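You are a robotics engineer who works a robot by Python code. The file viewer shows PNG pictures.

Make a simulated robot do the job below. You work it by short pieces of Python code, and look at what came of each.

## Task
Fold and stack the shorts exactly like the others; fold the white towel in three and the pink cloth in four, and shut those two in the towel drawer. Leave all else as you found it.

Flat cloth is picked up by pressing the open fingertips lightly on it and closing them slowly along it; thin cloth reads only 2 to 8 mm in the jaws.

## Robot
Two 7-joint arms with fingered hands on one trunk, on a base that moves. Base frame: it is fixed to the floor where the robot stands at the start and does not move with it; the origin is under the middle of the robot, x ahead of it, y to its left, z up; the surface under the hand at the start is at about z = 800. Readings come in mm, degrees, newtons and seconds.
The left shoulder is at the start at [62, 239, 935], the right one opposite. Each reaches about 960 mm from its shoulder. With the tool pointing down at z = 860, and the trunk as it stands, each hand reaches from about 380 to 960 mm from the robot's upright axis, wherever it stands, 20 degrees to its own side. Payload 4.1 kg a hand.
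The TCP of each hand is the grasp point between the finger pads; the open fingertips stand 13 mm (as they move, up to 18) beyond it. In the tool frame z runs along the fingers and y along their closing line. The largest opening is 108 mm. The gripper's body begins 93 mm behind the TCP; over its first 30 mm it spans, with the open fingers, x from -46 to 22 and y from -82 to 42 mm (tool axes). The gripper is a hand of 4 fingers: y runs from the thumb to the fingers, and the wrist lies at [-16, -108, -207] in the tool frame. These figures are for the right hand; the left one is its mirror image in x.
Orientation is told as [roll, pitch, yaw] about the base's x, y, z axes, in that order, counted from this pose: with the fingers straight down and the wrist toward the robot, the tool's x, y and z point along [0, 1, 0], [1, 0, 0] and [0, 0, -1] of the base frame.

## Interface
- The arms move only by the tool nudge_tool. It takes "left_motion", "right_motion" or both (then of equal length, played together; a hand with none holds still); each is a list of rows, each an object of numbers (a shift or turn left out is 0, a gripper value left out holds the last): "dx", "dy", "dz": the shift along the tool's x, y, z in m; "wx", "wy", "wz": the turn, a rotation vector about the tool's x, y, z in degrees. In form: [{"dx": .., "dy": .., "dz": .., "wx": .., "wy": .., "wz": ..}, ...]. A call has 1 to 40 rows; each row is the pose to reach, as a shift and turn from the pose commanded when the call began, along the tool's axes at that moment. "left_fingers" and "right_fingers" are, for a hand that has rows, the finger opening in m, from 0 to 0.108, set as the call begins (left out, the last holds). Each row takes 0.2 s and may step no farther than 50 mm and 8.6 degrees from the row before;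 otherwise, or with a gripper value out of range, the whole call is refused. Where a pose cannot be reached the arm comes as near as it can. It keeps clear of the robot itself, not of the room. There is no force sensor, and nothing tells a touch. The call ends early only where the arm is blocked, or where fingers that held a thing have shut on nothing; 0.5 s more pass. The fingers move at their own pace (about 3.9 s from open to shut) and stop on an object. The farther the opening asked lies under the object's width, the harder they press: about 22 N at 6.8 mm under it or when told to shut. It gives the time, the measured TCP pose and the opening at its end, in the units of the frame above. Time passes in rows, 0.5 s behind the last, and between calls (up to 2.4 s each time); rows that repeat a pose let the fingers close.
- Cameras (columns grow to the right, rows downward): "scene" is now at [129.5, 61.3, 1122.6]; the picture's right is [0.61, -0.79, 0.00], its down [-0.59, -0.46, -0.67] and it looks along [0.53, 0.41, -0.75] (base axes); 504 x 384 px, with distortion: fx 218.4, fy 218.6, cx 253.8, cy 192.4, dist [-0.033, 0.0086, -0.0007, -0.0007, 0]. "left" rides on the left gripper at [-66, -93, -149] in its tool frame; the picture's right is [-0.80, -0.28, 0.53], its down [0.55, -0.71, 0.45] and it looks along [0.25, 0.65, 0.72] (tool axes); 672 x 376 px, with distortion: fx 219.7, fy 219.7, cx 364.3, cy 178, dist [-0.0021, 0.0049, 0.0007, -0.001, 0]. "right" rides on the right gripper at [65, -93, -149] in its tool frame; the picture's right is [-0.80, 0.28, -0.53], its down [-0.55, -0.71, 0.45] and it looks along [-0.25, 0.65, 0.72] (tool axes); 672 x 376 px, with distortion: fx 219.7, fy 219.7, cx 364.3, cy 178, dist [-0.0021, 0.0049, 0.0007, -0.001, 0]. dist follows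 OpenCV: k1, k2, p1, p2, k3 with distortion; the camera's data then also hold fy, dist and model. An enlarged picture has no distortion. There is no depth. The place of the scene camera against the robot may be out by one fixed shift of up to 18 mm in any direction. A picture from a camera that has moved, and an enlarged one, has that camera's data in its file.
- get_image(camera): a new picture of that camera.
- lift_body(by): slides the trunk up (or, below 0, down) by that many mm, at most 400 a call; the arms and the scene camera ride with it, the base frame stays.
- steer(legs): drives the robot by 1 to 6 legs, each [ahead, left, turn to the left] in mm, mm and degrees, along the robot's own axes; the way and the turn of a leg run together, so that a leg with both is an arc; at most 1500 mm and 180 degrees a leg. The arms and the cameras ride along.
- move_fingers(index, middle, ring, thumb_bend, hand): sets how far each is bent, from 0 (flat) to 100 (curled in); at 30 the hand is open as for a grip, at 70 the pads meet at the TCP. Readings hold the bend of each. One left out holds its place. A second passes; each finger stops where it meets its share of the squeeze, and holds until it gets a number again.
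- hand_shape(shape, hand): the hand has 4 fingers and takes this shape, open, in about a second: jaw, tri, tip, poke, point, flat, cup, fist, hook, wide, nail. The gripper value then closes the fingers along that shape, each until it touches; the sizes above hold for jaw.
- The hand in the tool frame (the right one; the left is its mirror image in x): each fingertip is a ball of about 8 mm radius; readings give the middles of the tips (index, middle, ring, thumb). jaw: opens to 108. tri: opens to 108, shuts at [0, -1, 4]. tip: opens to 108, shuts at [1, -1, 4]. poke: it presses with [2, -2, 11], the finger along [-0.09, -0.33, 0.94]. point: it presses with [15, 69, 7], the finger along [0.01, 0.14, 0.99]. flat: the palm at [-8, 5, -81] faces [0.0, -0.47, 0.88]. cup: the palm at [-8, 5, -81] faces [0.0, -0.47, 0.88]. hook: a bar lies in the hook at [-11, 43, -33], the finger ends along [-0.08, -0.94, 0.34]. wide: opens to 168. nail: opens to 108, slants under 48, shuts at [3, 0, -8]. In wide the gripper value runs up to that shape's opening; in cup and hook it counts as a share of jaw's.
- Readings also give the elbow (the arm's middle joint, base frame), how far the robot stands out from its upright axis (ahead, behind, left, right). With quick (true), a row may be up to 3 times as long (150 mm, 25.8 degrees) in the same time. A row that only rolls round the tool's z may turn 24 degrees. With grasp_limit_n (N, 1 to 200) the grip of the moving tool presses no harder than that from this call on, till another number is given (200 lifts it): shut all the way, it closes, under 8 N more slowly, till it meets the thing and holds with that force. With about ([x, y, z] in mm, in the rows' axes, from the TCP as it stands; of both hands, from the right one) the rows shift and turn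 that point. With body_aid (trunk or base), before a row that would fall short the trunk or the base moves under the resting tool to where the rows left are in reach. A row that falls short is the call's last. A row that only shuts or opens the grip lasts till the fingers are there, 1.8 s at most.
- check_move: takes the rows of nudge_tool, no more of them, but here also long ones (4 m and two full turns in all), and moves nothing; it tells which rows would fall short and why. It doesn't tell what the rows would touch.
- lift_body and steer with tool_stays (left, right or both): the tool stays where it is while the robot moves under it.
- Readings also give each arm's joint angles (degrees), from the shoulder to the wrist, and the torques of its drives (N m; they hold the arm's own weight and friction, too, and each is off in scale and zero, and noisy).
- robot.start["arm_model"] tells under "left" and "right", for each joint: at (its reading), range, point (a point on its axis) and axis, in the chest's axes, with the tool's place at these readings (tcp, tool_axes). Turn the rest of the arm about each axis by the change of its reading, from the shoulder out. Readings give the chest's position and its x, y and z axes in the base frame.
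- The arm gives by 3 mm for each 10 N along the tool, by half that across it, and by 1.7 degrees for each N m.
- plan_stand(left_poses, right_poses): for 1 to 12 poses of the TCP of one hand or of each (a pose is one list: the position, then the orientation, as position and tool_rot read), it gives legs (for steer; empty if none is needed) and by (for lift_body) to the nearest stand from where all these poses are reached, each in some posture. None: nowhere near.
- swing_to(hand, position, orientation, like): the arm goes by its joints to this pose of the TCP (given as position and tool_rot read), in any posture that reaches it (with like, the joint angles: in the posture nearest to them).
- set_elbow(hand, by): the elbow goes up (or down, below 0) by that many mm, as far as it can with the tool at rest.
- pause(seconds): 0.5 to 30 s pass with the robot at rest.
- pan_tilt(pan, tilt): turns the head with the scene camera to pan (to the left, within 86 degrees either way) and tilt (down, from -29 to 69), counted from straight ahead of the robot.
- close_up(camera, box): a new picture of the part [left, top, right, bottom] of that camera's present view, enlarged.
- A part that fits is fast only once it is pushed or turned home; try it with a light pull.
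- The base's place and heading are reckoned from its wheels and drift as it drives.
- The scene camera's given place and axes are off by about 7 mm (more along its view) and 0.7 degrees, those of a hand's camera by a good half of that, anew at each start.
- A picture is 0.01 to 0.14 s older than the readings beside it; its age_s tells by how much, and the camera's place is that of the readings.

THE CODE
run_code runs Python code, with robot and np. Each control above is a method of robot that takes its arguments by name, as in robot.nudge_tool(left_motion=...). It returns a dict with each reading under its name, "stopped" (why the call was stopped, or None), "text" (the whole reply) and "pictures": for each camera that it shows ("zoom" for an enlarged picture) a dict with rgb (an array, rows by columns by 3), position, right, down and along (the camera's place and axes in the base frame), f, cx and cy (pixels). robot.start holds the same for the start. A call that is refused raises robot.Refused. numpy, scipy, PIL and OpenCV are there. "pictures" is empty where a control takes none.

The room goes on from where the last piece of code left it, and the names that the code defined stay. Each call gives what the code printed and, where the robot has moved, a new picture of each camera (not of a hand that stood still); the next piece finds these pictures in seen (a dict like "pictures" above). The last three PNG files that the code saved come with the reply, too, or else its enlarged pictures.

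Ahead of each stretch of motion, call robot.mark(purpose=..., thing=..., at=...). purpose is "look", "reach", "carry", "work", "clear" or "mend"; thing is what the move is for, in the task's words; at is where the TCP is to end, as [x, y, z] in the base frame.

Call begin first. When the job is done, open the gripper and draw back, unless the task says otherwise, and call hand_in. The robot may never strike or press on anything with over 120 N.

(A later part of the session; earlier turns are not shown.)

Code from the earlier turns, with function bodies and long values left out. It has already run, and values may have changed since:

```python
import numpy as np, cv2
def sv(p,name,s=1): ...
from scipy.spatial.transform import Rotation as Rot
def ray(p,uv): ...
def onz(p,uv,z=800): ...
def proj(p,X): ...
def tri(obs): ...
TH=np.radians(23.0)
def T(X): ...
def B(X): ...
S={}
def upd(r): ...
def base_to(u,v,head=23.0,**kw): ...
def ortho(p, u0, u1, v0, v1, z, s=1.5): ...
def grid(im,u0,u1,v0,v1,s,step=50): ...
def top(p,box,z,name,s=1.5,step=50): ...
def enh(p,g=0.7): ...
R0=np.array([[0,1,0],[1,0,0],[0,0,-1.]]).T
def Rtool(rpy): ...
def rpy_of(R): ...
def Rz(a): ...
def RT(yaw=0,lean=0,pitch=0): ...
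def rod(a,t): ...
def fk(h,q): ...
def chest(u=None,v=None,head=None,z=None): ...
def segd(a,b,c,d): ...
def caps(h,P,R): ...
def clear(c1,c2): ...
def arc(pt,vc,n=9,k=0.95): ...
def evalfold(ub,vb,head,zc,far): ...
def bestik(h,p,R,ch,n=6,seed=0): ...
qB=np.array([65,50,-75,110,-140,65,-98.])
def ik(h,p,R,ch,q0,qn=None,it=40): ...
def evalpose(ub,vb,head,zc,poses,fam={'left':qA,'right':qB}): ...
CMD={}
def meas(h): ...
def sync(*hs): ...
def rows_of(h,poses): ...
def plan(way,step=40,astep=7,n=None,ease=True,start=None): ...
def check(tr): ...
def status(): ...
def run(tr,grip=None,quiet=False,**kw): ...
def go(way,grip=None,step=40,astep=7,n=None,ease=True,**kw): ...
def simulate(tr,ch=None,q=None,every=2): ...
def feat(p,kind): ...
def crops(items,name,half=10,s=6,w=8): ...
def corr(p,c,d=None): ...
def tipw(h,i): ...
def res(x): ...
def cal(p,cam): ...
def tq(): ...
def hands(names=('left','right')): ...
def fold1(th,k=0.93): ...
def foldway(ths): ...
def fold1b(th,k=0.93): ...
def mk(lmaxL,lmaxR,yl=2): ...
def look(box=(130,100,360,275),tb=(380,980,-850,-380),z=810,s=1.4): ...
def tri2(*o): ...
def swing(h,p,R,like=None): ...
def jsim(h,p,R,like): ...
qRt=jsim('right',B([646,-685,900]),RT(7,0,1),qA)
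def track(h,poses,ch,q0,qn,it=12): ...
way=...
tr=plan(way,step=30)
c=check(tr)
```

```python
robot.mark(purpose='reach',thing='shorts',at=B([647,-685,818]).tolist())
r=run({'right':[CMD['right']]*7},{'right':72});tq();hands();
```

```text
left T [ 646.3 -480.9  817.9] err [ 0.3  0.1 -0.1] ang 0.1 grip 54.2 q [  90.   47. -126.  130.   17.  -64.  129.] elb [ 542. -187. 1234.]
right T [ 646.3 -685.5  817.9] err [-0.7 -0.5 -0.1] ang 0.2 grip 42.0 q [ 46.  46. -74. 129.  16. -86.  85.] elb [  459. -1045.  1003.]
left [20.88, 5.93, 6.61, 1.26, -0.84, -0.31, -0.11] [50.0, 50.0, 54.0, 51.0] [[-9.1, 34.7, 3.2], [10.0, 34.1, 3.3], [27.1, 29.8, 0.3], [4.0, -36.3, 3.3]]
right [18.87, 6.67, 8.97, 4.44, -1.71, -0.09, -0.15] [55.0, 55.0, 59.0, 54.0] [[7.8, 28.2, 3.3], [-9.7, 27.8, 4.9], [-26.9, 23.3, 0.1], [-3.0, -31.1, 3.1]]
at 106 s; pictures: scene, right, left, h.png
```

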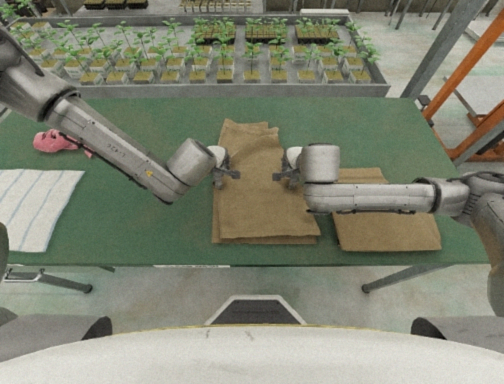

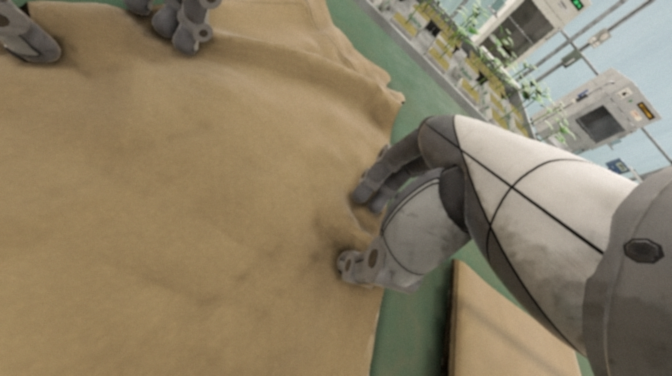

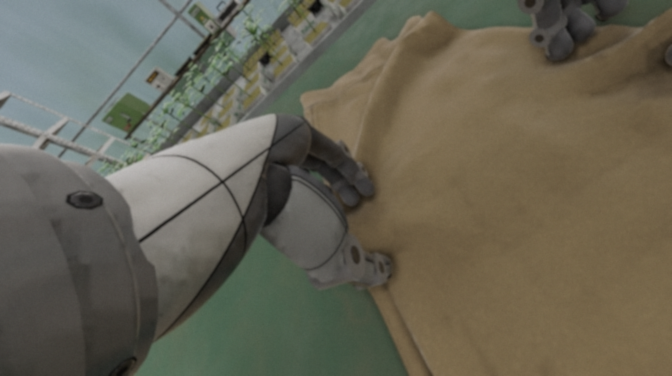

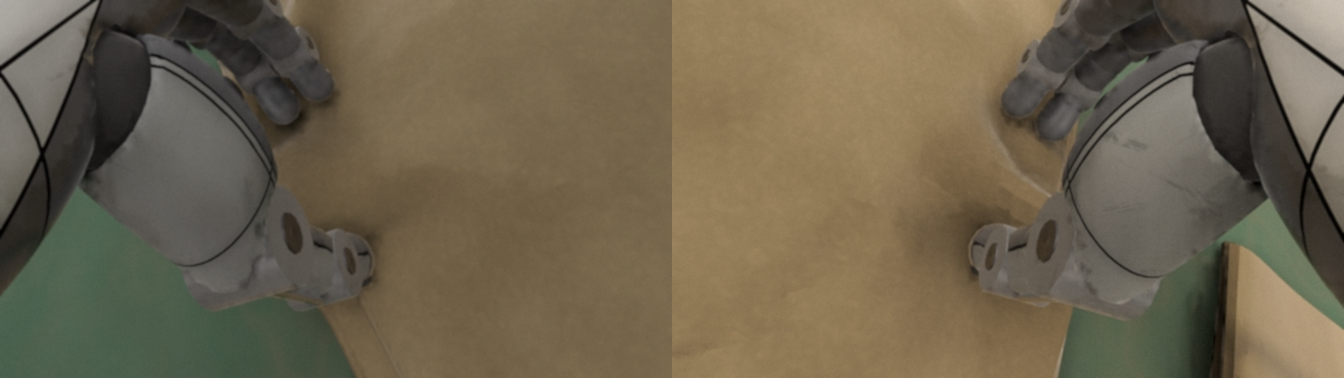

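```python
r=run({h:[CMD[h]]*9 for h in CMD},{'right':80,'left':80});tq();hands();print(r['text'][:300])
```

```text
left T [ 646.2 -480.9  817.7] err [ 0.2  0.1 -0.3] ang 0.1 grip 78.3 q [  90.   47. -126.  130.   17.  -64.  129.] elb [ 542. -187. 1233.]
right T [ 646.4 -685.4  817.9] err [-0.6 -0.4 -0.1] ang 0.2 grip 58.9 q [ 46.  46. -74. 129.  16. -86.  85.] elb [  459. -1045.  1003.]
left [21.53, 5.78, 7.11, 0.98, -0.97, -0.41, -0.09] [41.0, 41.0, 40.0, 42.0] [[-9.2, 47.4, 3.5], [8.9, 47.9, 3.5], [28.2, 47.7, 0.0], [4.5, -47.5, 2.1]]
right [18.53, 6.52, 9.16, 4.55, -1.78, -0.05, -0.13] [49.0, 49.0, 53.0, 48.0] [[7.4, 35.7, 4.3], [-10.1, 35.7, 4.0], [-26.5, 31.4, -0.1], [-3.6, -40.4, 2.0]]
time_s: 108.5
left_position: [782.7, -190.2, 817.7]
left_tool_rot: [-0.1, -1.0, 18.0]
left_grip_width: 78.3
left_shape: jaw
left_bend: [41.0, 41.0, 40.0, 42.0]
left_fingertips: [[-9.2, 47.4, 3.5], [8.9, 47.9, 3.5], [28.2, 47.7, 0.0], [4.5, -47.5, 2.1]]
left_joint angles: [90.1, 47.4, -126.5, 129.5,
at 108 s; pictures: scene, right, left, h.png
```

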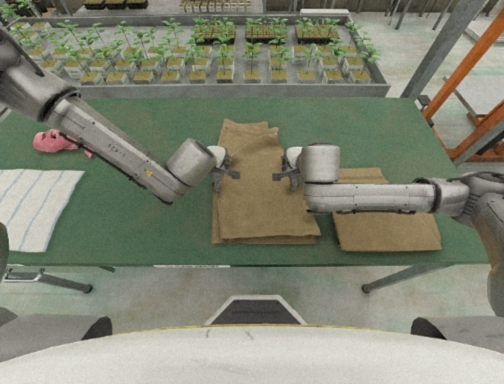

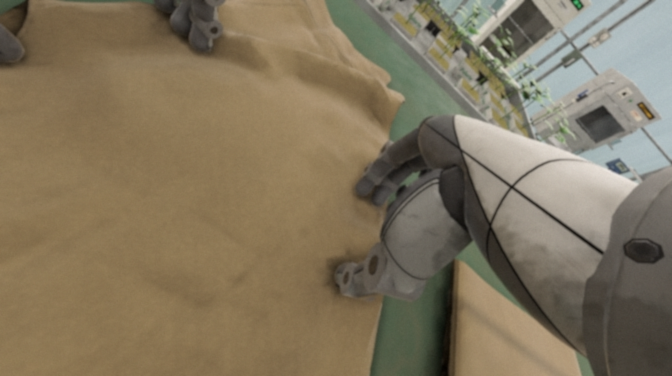

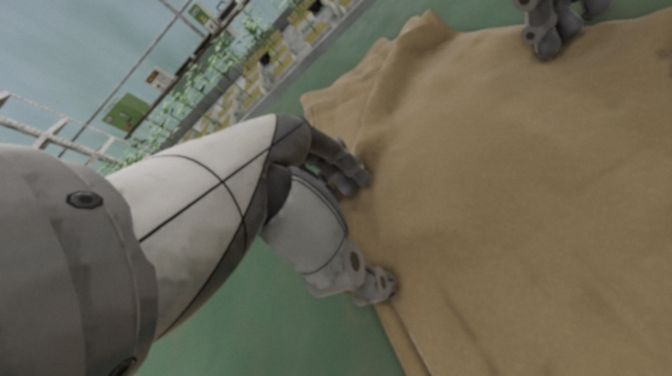

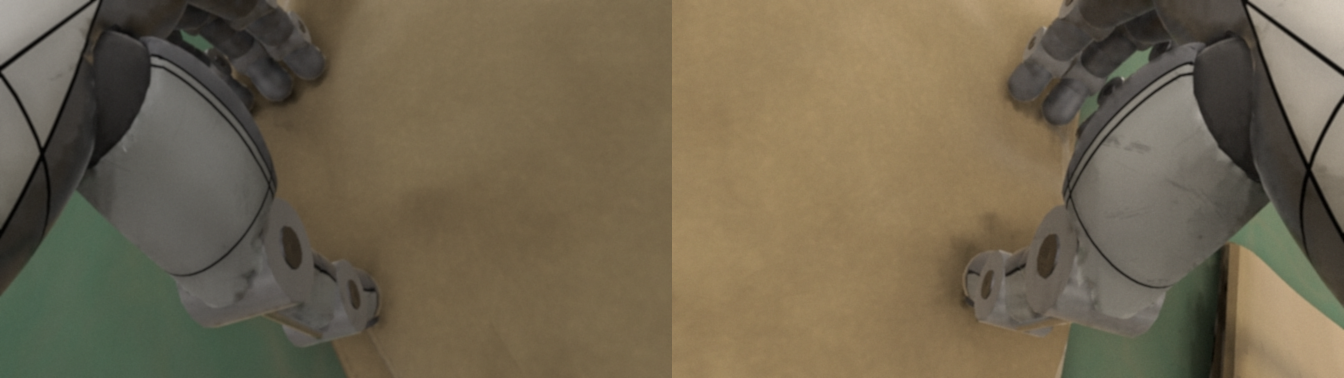

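```python
robot.mark(purpose='work',thing='shorts',at=B([646,-481,813]).tolist())
pl=(B([646,-481,812.5]),RT(-5,0,1));pr=(B([647,-685,812.5]),RT(7,0,0.6))
r=go({'left':[pl],'right':[pr]},n=2);tq()
r=run({'left':[pl]*16,'right':[pr]*16},{'left':0,'right':0});tq();hands();
p=look((170,95,370,265),None)
```

```text
left T [ 646.6 -481.1  815.3] err [ 0.6 -0.1  2.8] ang 0.3 grip 78.6 q [  90.   47. -126.  129.   16.  -64.  129.] elb [ 543. -187. 1230.]
right T [ 646.4 -685.4  816. ] err [-0.6 -0.4  3.5] ang 0.1 grip 58.6 q [ 46.  46. -74. 129.  17. -86.  85.] elb [  459. -1045.  1003.]
left [18.83, 5.29, 4.81, 0.01, -0.11, -0.3, -0.13] [41.0, 41.0, 41.0, 41.0] [[-9.2, 47.4, 3.5], [8.9, 47.9, 3.5], [27.6, 48.5, -0.1], [4.5, -47.5, 2.1]]
right [16.11, 6.22, 6.44, 3.18, -0.46, -0.19, -0.21] [49.0, 50.0, 54.0, 47.0] [[7.4, 35.7, 4.3], [-10.6, 35.3, 4.7], [-27.3, 30.2, -0.4], [-3.8, -39.0, 3.4]]
left T [ 647.  -481.8  816.2] err [ 1.  -0.8  3.7] ang 0.3 grip 0.0 q [  90.   47. -126.  129.   16.  -64.  129.] elb [ 543. -187. 1231.]
right T [ 647.3 -685.2  816.6] err [ 0.3 -0.2  4.1] ang 0.3 grip 5.2 q [ 46.  45. -74. 129.  17. -86.  85.] elb [  459. -1045.  1002.]
left [16.33, 5.46, 2.95, 0.71, 0.31, -0.06, -0.31] [70.0, 71.0, 72.0, 64.0] [[-9.8, 2.1, 3.3], [10.7, 3.8, 4.6], [28.2, 1.1, -0.2], [-0.7, -17.1, 3.2]]
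right [14.81, 6.59, 5.28, 3.01, 0.04, -0.29, -0.22] [67.0, 67.0, 71.0, 68.0] [[7.5, 10.9, 5.2], [-9.2, 11.1, 4.8], [-28.0, 4.2, 0.2], [1.2, -7.2, 0.8]]
at 117 s; pictures: scene, right, left, h.png, a.png
```

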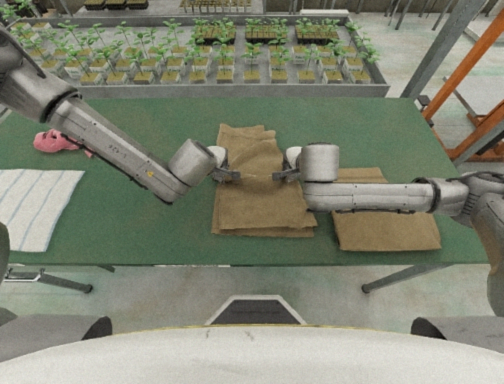

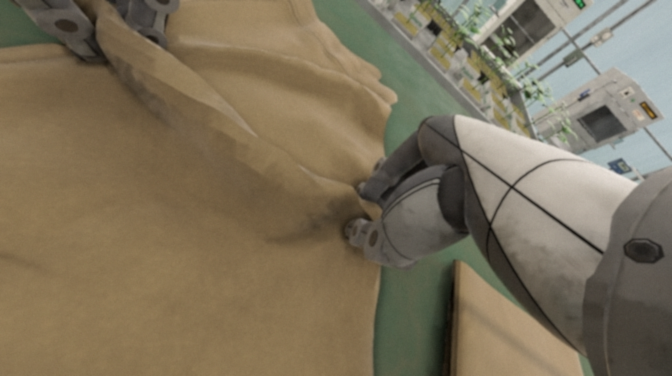

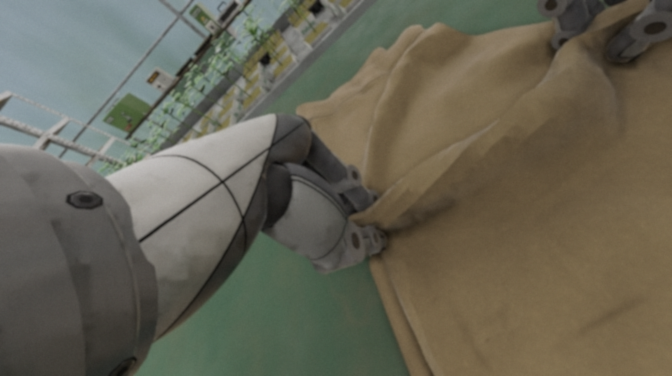

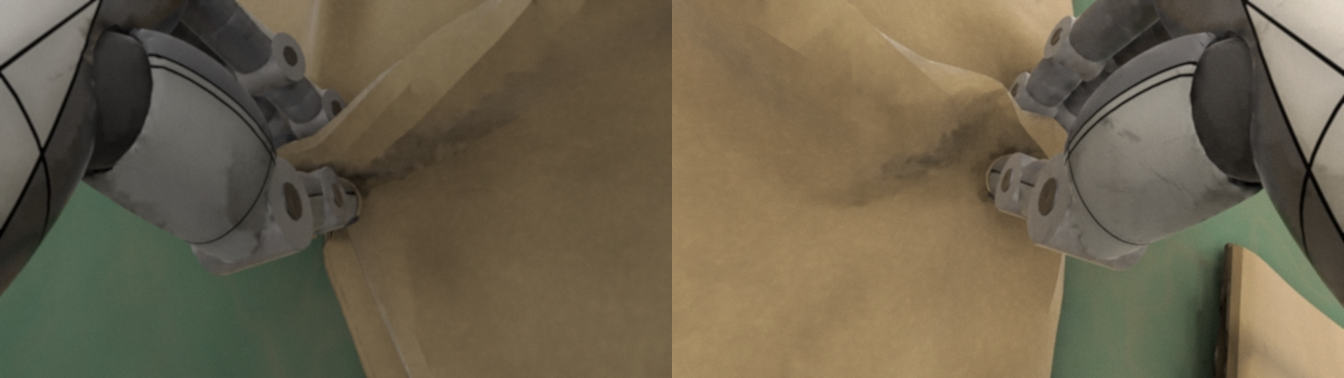

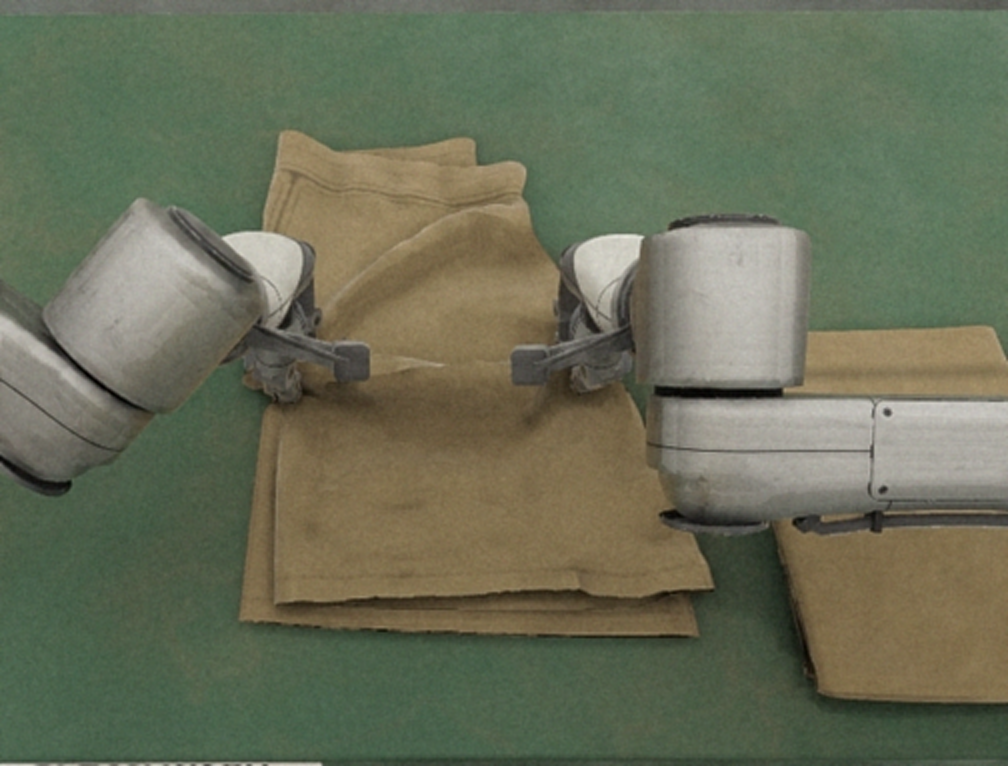

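```python
robot.mark(purpose='carry',thing='shorts',at=B([646,-481,885]).tolist())
r=go({'left':[(B([646,-480,885]),RT(-4,0,1))],'right':[(B([643,-686,885]),RT(6,0,1))]},step=15);tq();hands();
p=look((190,110,350,255),None)
```

```text
left T [ 646.7 -480.4  884.5] err [ 0.7 -0.4 -0.5] ang 0.2 grip 0.0 q [  98.   52. -124.  136.   25.  -64.  126.] elb [ 528. -179. 1289.]
right T [ 642.7 -686.1  885.2] err [-0.3 -0.1  0.2] ang 0.1 grip 2.6 q [ 51.  47. -69. 136.  25. -94.  86.] elb [  478. -1046.  1035.]
left [21.5, 5.06, 7.26, -0.04, -1.08, -0.52, -0.09] [70.0, 70.0, 72.0, 65.0] [[-11.1, 2.1, 3.6], [7.9, 4.2, 5.2], [28.2, 1.1, -0.2], [-0.2, -16.7, 4.2]]
right [19.67, 7.59, 9.71, 3.34, -1.93, -0.07, -0.17] [68.0, 68.0, 71.0, 68.0] [[8.0, 9.9, 4.5], [-9.2, 9.3, 4.8], [-28.3, 2.4, 0.1], [0.8, -8.8, 2.1]]
at 119 s; pictures: scene, right, left, h.png, a.png
```

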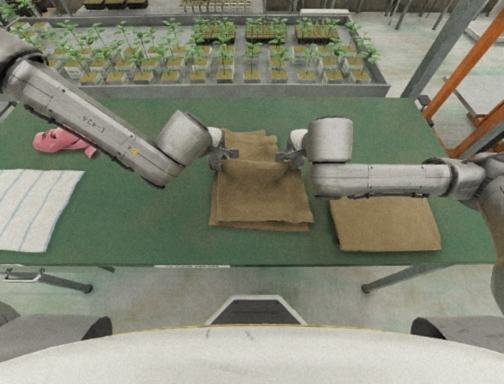

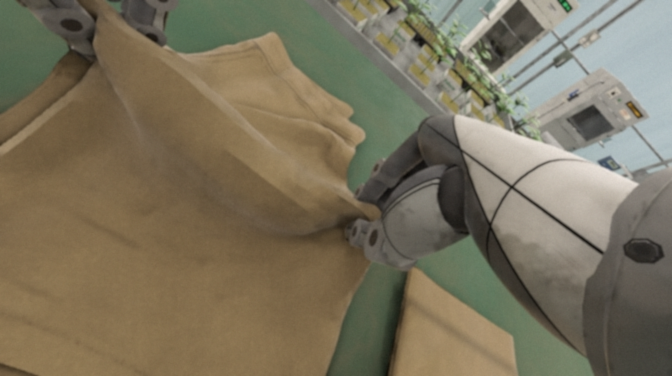

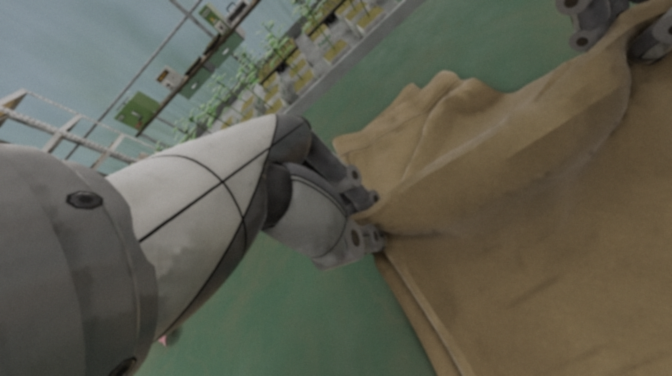

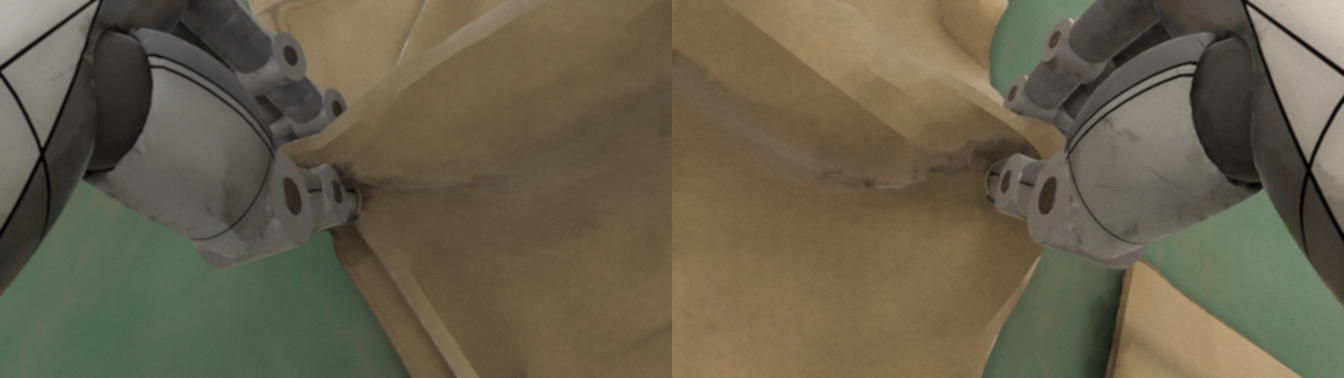

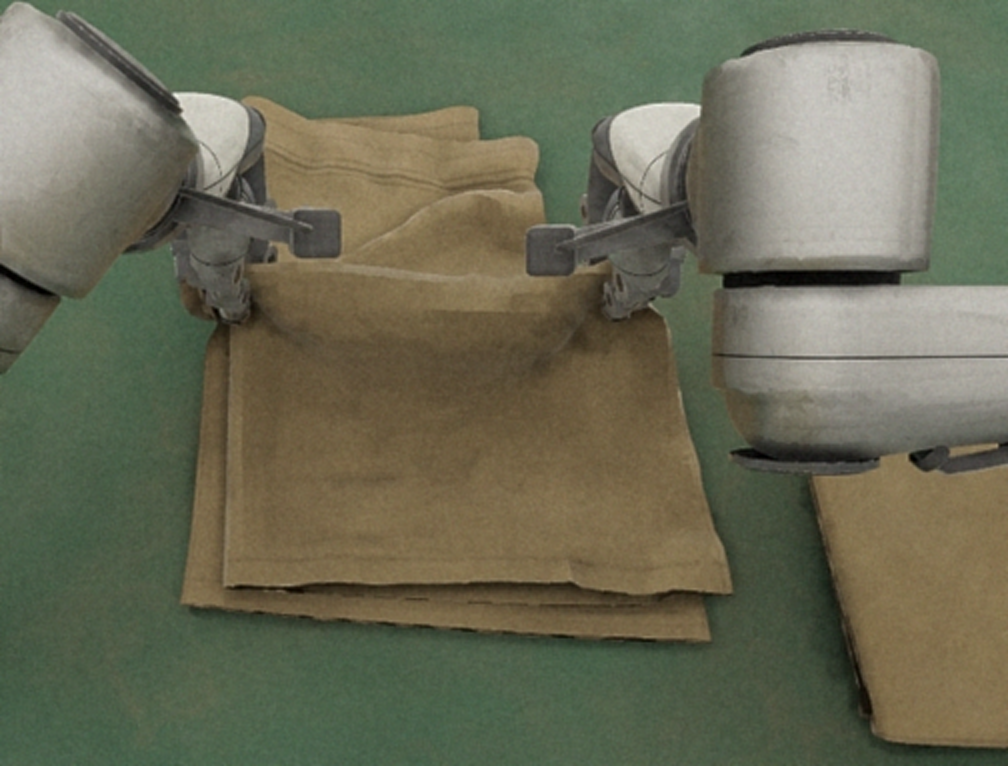

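```python
print(T(onz(cal(p,'scene'),np.array([[710,640],[732,594],[181,604],[225,587]])/2,806)))
way={'left':[(B([660,-480,960]),RT(-3,0,3)),(B([700,-480,1095]),RT(-2,0,10))],'right':[(B([655,-686,960]),RT(5,0,3)),(B([697,-686,1095]),RT(4,0,10))]}
tr=plan(way,step=25);c=check(tr)
if 'every row' in c['text']:
    run(tr);tq();hands();p=look((150,40,370,230),None)
```

```text
[[ 470.6 -734.5  806. ]
 [ 497.1 -749.3  806. ]
 [ 485.8 -454.1  806. ]
 [ 496.2 -476.6  806. ]]
check: every row is in reach
left fingertips at the last pose, as now bent (base frame): [[838.0, -178.0, 1091.0], [834.0, -159.0, 1091.0], [823.0, -142.0, 1095.0], [818.0, -174.0, 1088.0]]
right fingertips at the last pose, as now bent (base frame): [[916.0, -347.0, 1092.0], [922.0, -363.0, 1092.0], [924.0, -383.0, 1095.0], [903.0, -362.0, 1092.0]]
left T [ 700.2 -479.6 1094.4] err [ 0.2  0.4 -0.6] ang 0.3 grip 0.0 q [ 124.   62. -119.  137.   49.  -60.  114.] elb [ 448. -167. 1427.]
right T [ 697.  -686.4 1094.5] err [ 0.  -0.4 -0.5] ang 0.2 grip 2.6 q [  70.   50.  -52.  136.   46. -103.   84.] elb [  527. -1030.  1156.]
left [20.01, 3.48, 8.33, -5.01, -1.19, -0.36, -0.12] [70.0, 70.0, 71.0, 65.0] [[-11.1, 2.1, 3.6], [7.6, 4.0, 5.3], [28.2, 1.1, -0.2], [-0.2, -16.7, 4.2]]
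right [22.63, 6.71, 10.49, 0.26, -2.17, -0.21, -0.09] [68.0, 68.0, 71.0, 68.0] [[6.6, 10.5, 4.9], [-9.2, 9.3, 4.8], [-27.8, 1.0, 0.2], [0.7, -7.3, 1.5]]
at 122 s; pictures: scene, right, left, h.png, a.png
```

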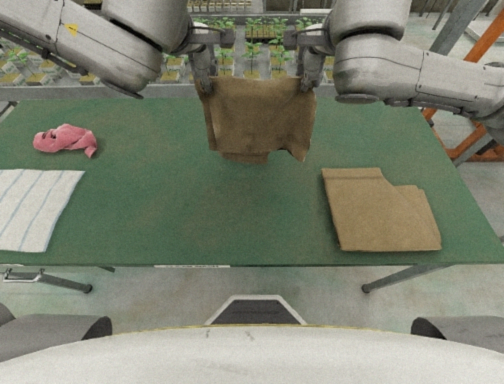

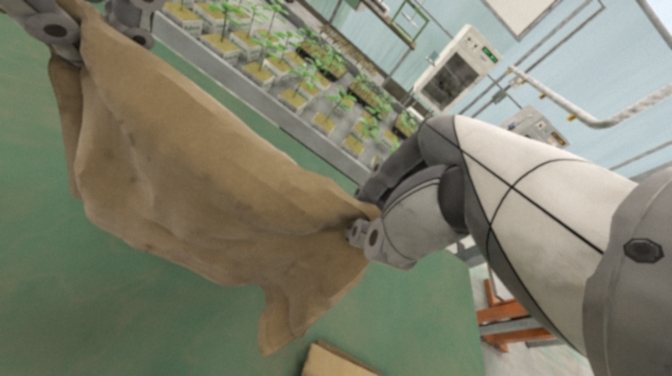

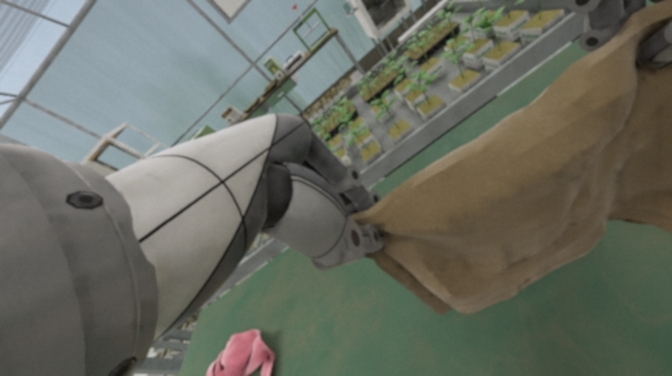

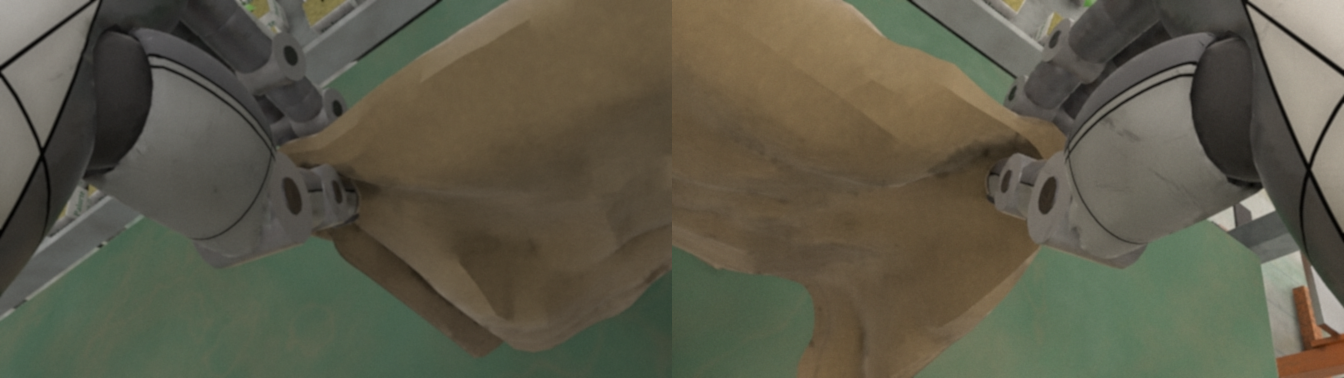

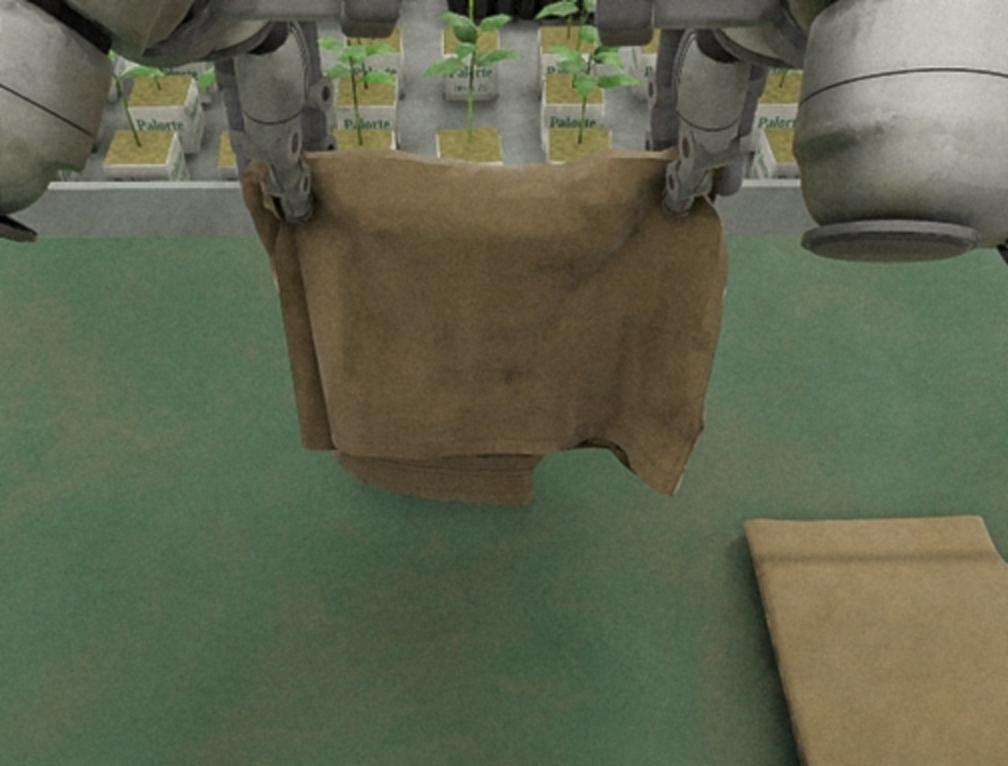

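```python
robot.mark(purpose='carry',thing='shorts',at=B([530,-839,1095]).tolist())
base_to(-50,-952,24.5);sync();status()
p=look((150,40,370,230),(360,760,-1150,-740),824,2)
```

```text
base [ -51.5 -942.2] 24.6
left T [ 535.5 -815.9 1094.1] err [0. 0. 0.] ang 0.0 grip 0.0 q [ 123.   61. -119.  137.   49.  -60.  114.] elb [ 277. -509. 1427.]
right T [  535.7 -1022.3  1094.3] err [0. 0. 0.] ang 0.0 grip 2.3 q [  70.   50.  -52.  136.   46. -103.   84.] elb [  374. -1369.  1156.]
at 125 s; pictures: scene, right, left, a.png, b.png
```

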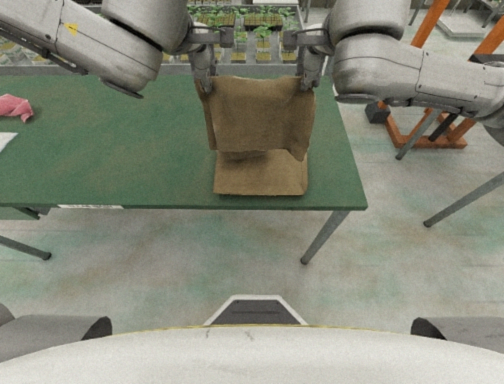

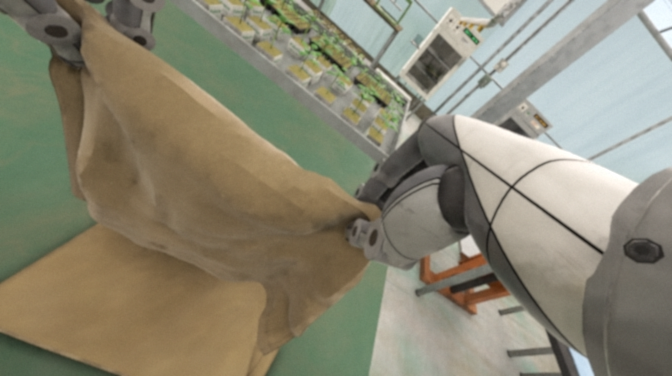

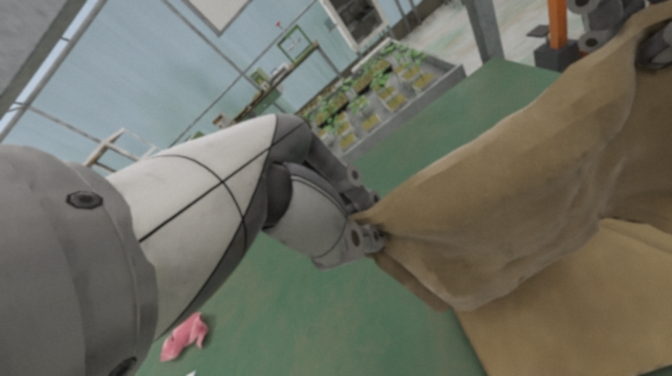

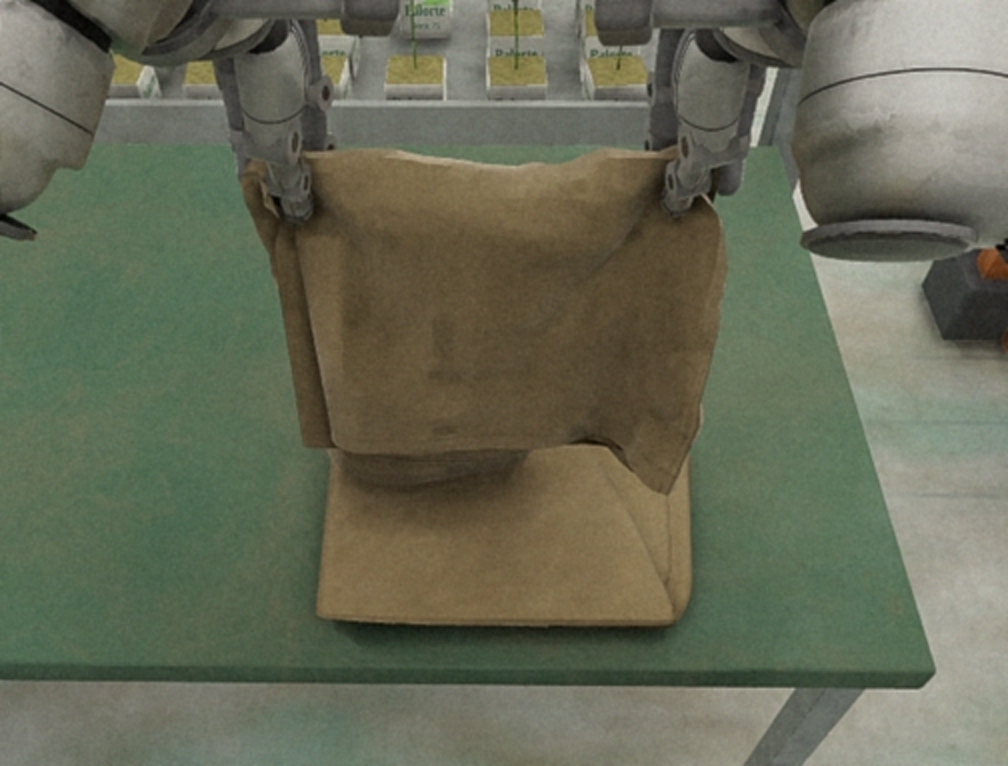

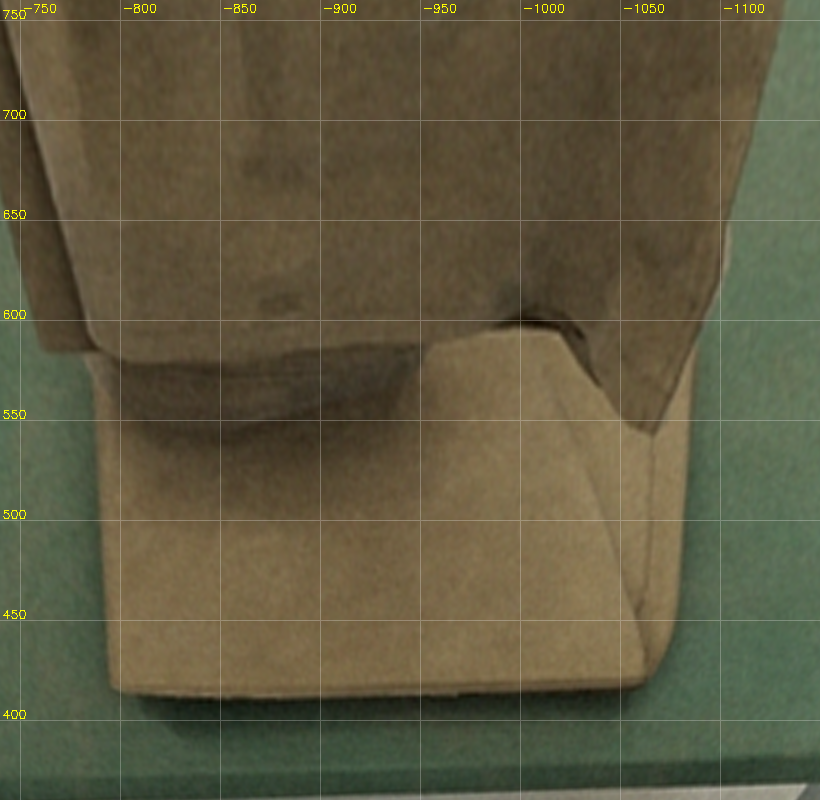

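```python
def both(u,z,pit,vl=-828,w=206,rot=1.2,toe=3):
    R1=Rz(np.degrees(TH)+rot)@Rot.from_euler('y',-pit,degrees=True).as_matrix()
    return (B([u,vl,z]),R1@Rz(toe*-1)@R0),(B([u-3+w*np.sin(np.radians(rot)),vl-w,z]),R1@Rz(toe)@R0)
def bw(L): return {'left':[a for a,b in L],'right':[b for a,b in L]}
L=[both(660,1115,14,-818),both(765,1100,18,-818),both(672,1004,28,-821),both(590,930,38,-824),both(520,874,48,-826),both(472,858,54,-828)]
robot.mark(purpose='carry',thing='shorts',at=L[-1][0][0].tolist())
tr=plan(bw(L),step=26);c=check(tr);print(len(tr['left']))
if 'every row' in c['text']:
    run(tr);hands();p=look((170,110,350,247),(360,760,-1150,-740),832,2)
```

```text
check: every row is in reach
left fingertips at the last pose, as now bent (base frame): [[766.0, -587.0, 857.0], [762.0, -569.0, 858.0], [748.0, -552.0, 860.0], [752.0, -580.0, 843.0]]
right fingertips at the last pose, as now bent (base frame): [[846.0, -756.0, 863.0], [852.0, -771.0, 863.0], [853.0, -792.0, 860.0], [837.0, -767.0, 851.0]]
26
left T [ 471.7 -828.5  858.2] err [-0.3 -0.5  0.2] ang 0.2 grip 0.0 q [  57.   40. -116.  120.  -44. -109.  118.] elb [ 322. -516. 1023.]
right T [  473.2 -1033.5   858. ] err [-0.1  0.5  0. ] ang 0.1 grip 0.6 q [ 29.  42. -84. 118. -60. -86.  99.] elb [  218. -1391.   921.]
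at 132 s; pictures: scene, right, left, h.png, a.png, b.png
```

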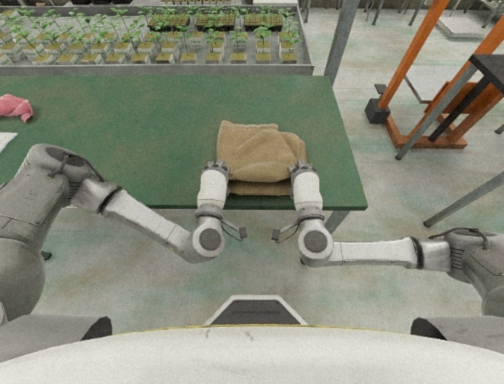

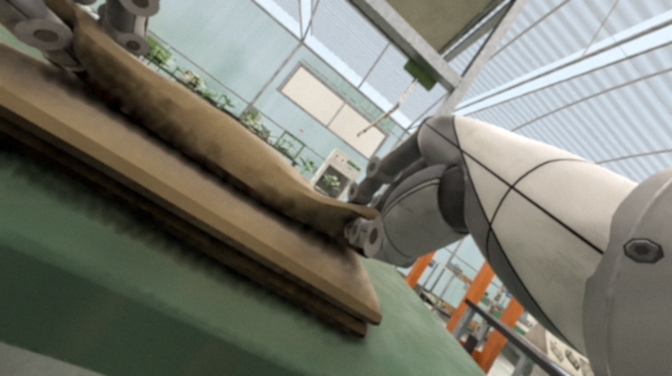

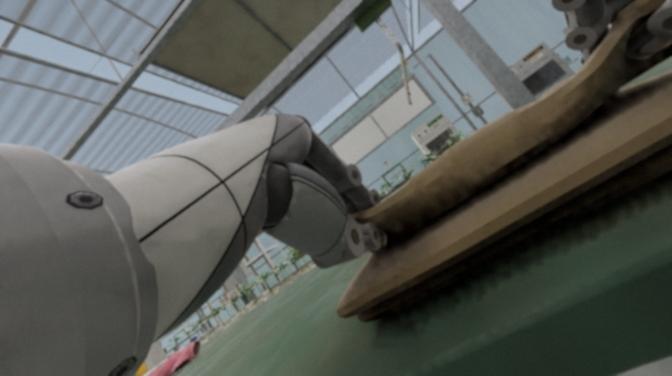

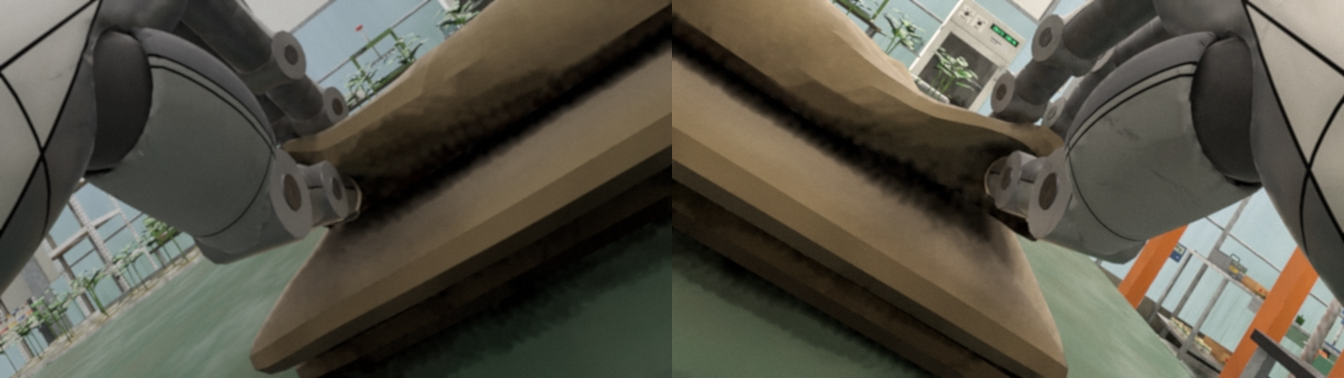

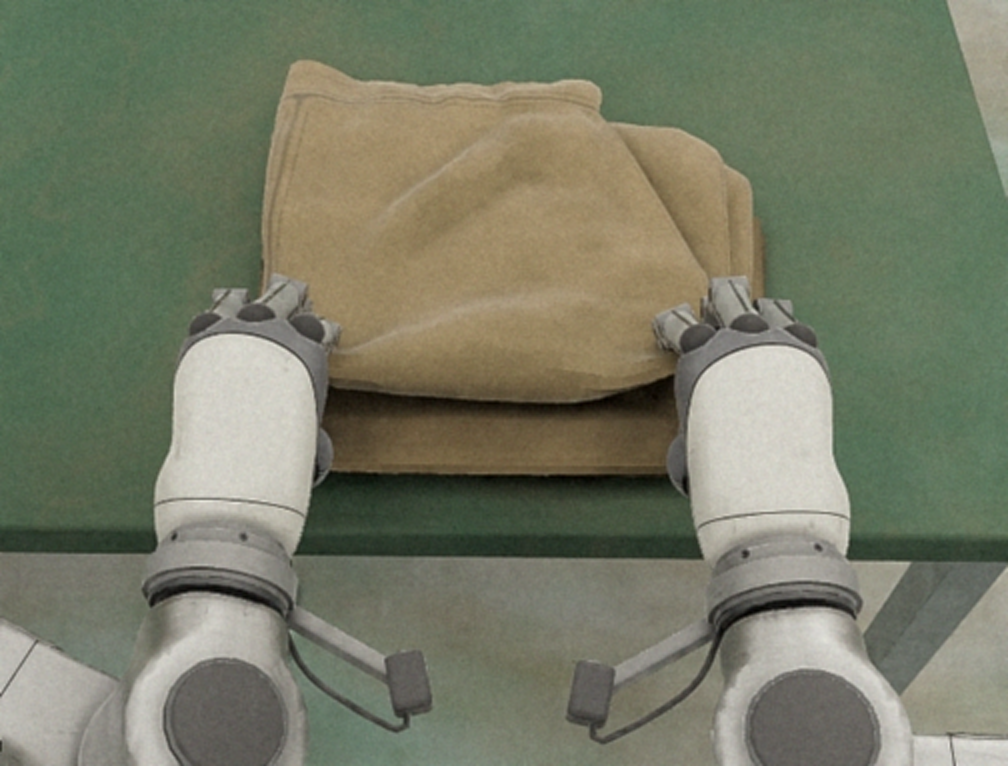

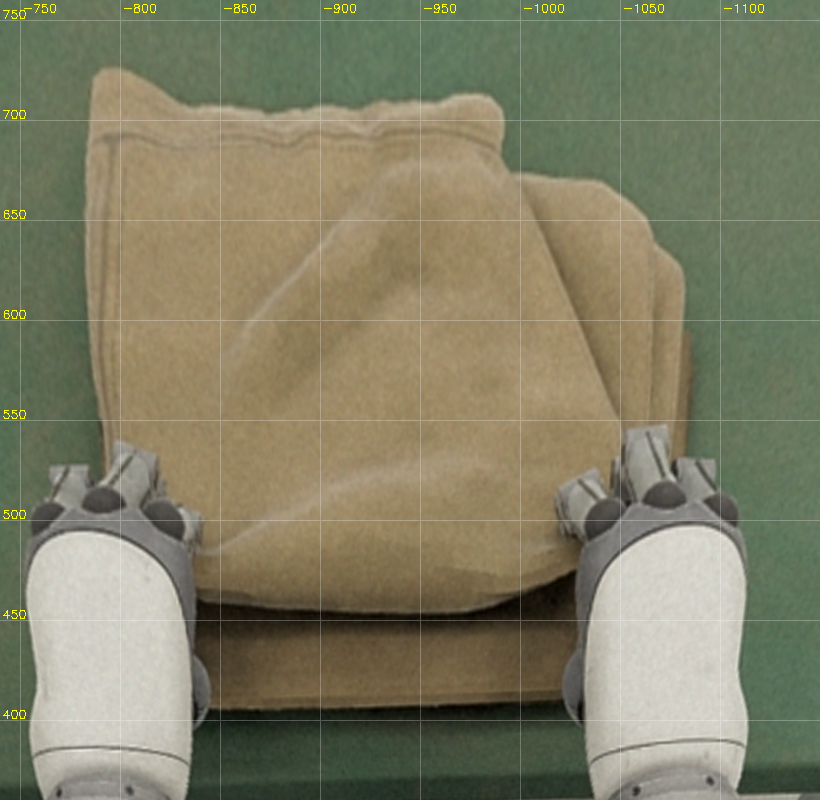

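```python
sA=robot.close_up(camera='scene',box=[150,40,370,230])['pictures']['zoom']
for cam,uv,X in(('left',[338,311],[414,-795]),('right',[381,320],[418,-1063])):
    pc=cal(seen[cam],cam);d=T(ray(pc,uv)[0]);o=T(pc['position']);t=np.dot(np.array(X)-o[:2],d[:2])/np.dot(d[:2],d[:2]);print(cam,o+t*d)
way={'left':[(B([441,-829,857]),both(0,0,57)[0][1])],'right':[(B([434,-1036,853]),both(0,0,57)[1][1])]}
go(way,step=10);hands();p=look((170,110,350,247),(360,760,-1150,-740),836,2)
```

```text
left [ 416.6 -798.4  825.5]
right [  419.2 -1061.1   821.7]
left T [ 440.7 -829.6  857.7] err [-0.3 -0.6  0.7] ang 0.1 grip 0.0 q [  46.   40. -109.  119.  -56. -106.  110.] elb [ 278. -502.  974.]
right T [  434.5 -1035.6   853.3] err [0.5 0.4 0.3] ang 0.3 grip 0.6 q [ 25.  42. -87. 119. -68. -89. 100.] elb [  197. -1393.   909.]
at 134 s; pictures: scene, right, left, h.png, a.png, b.png
```

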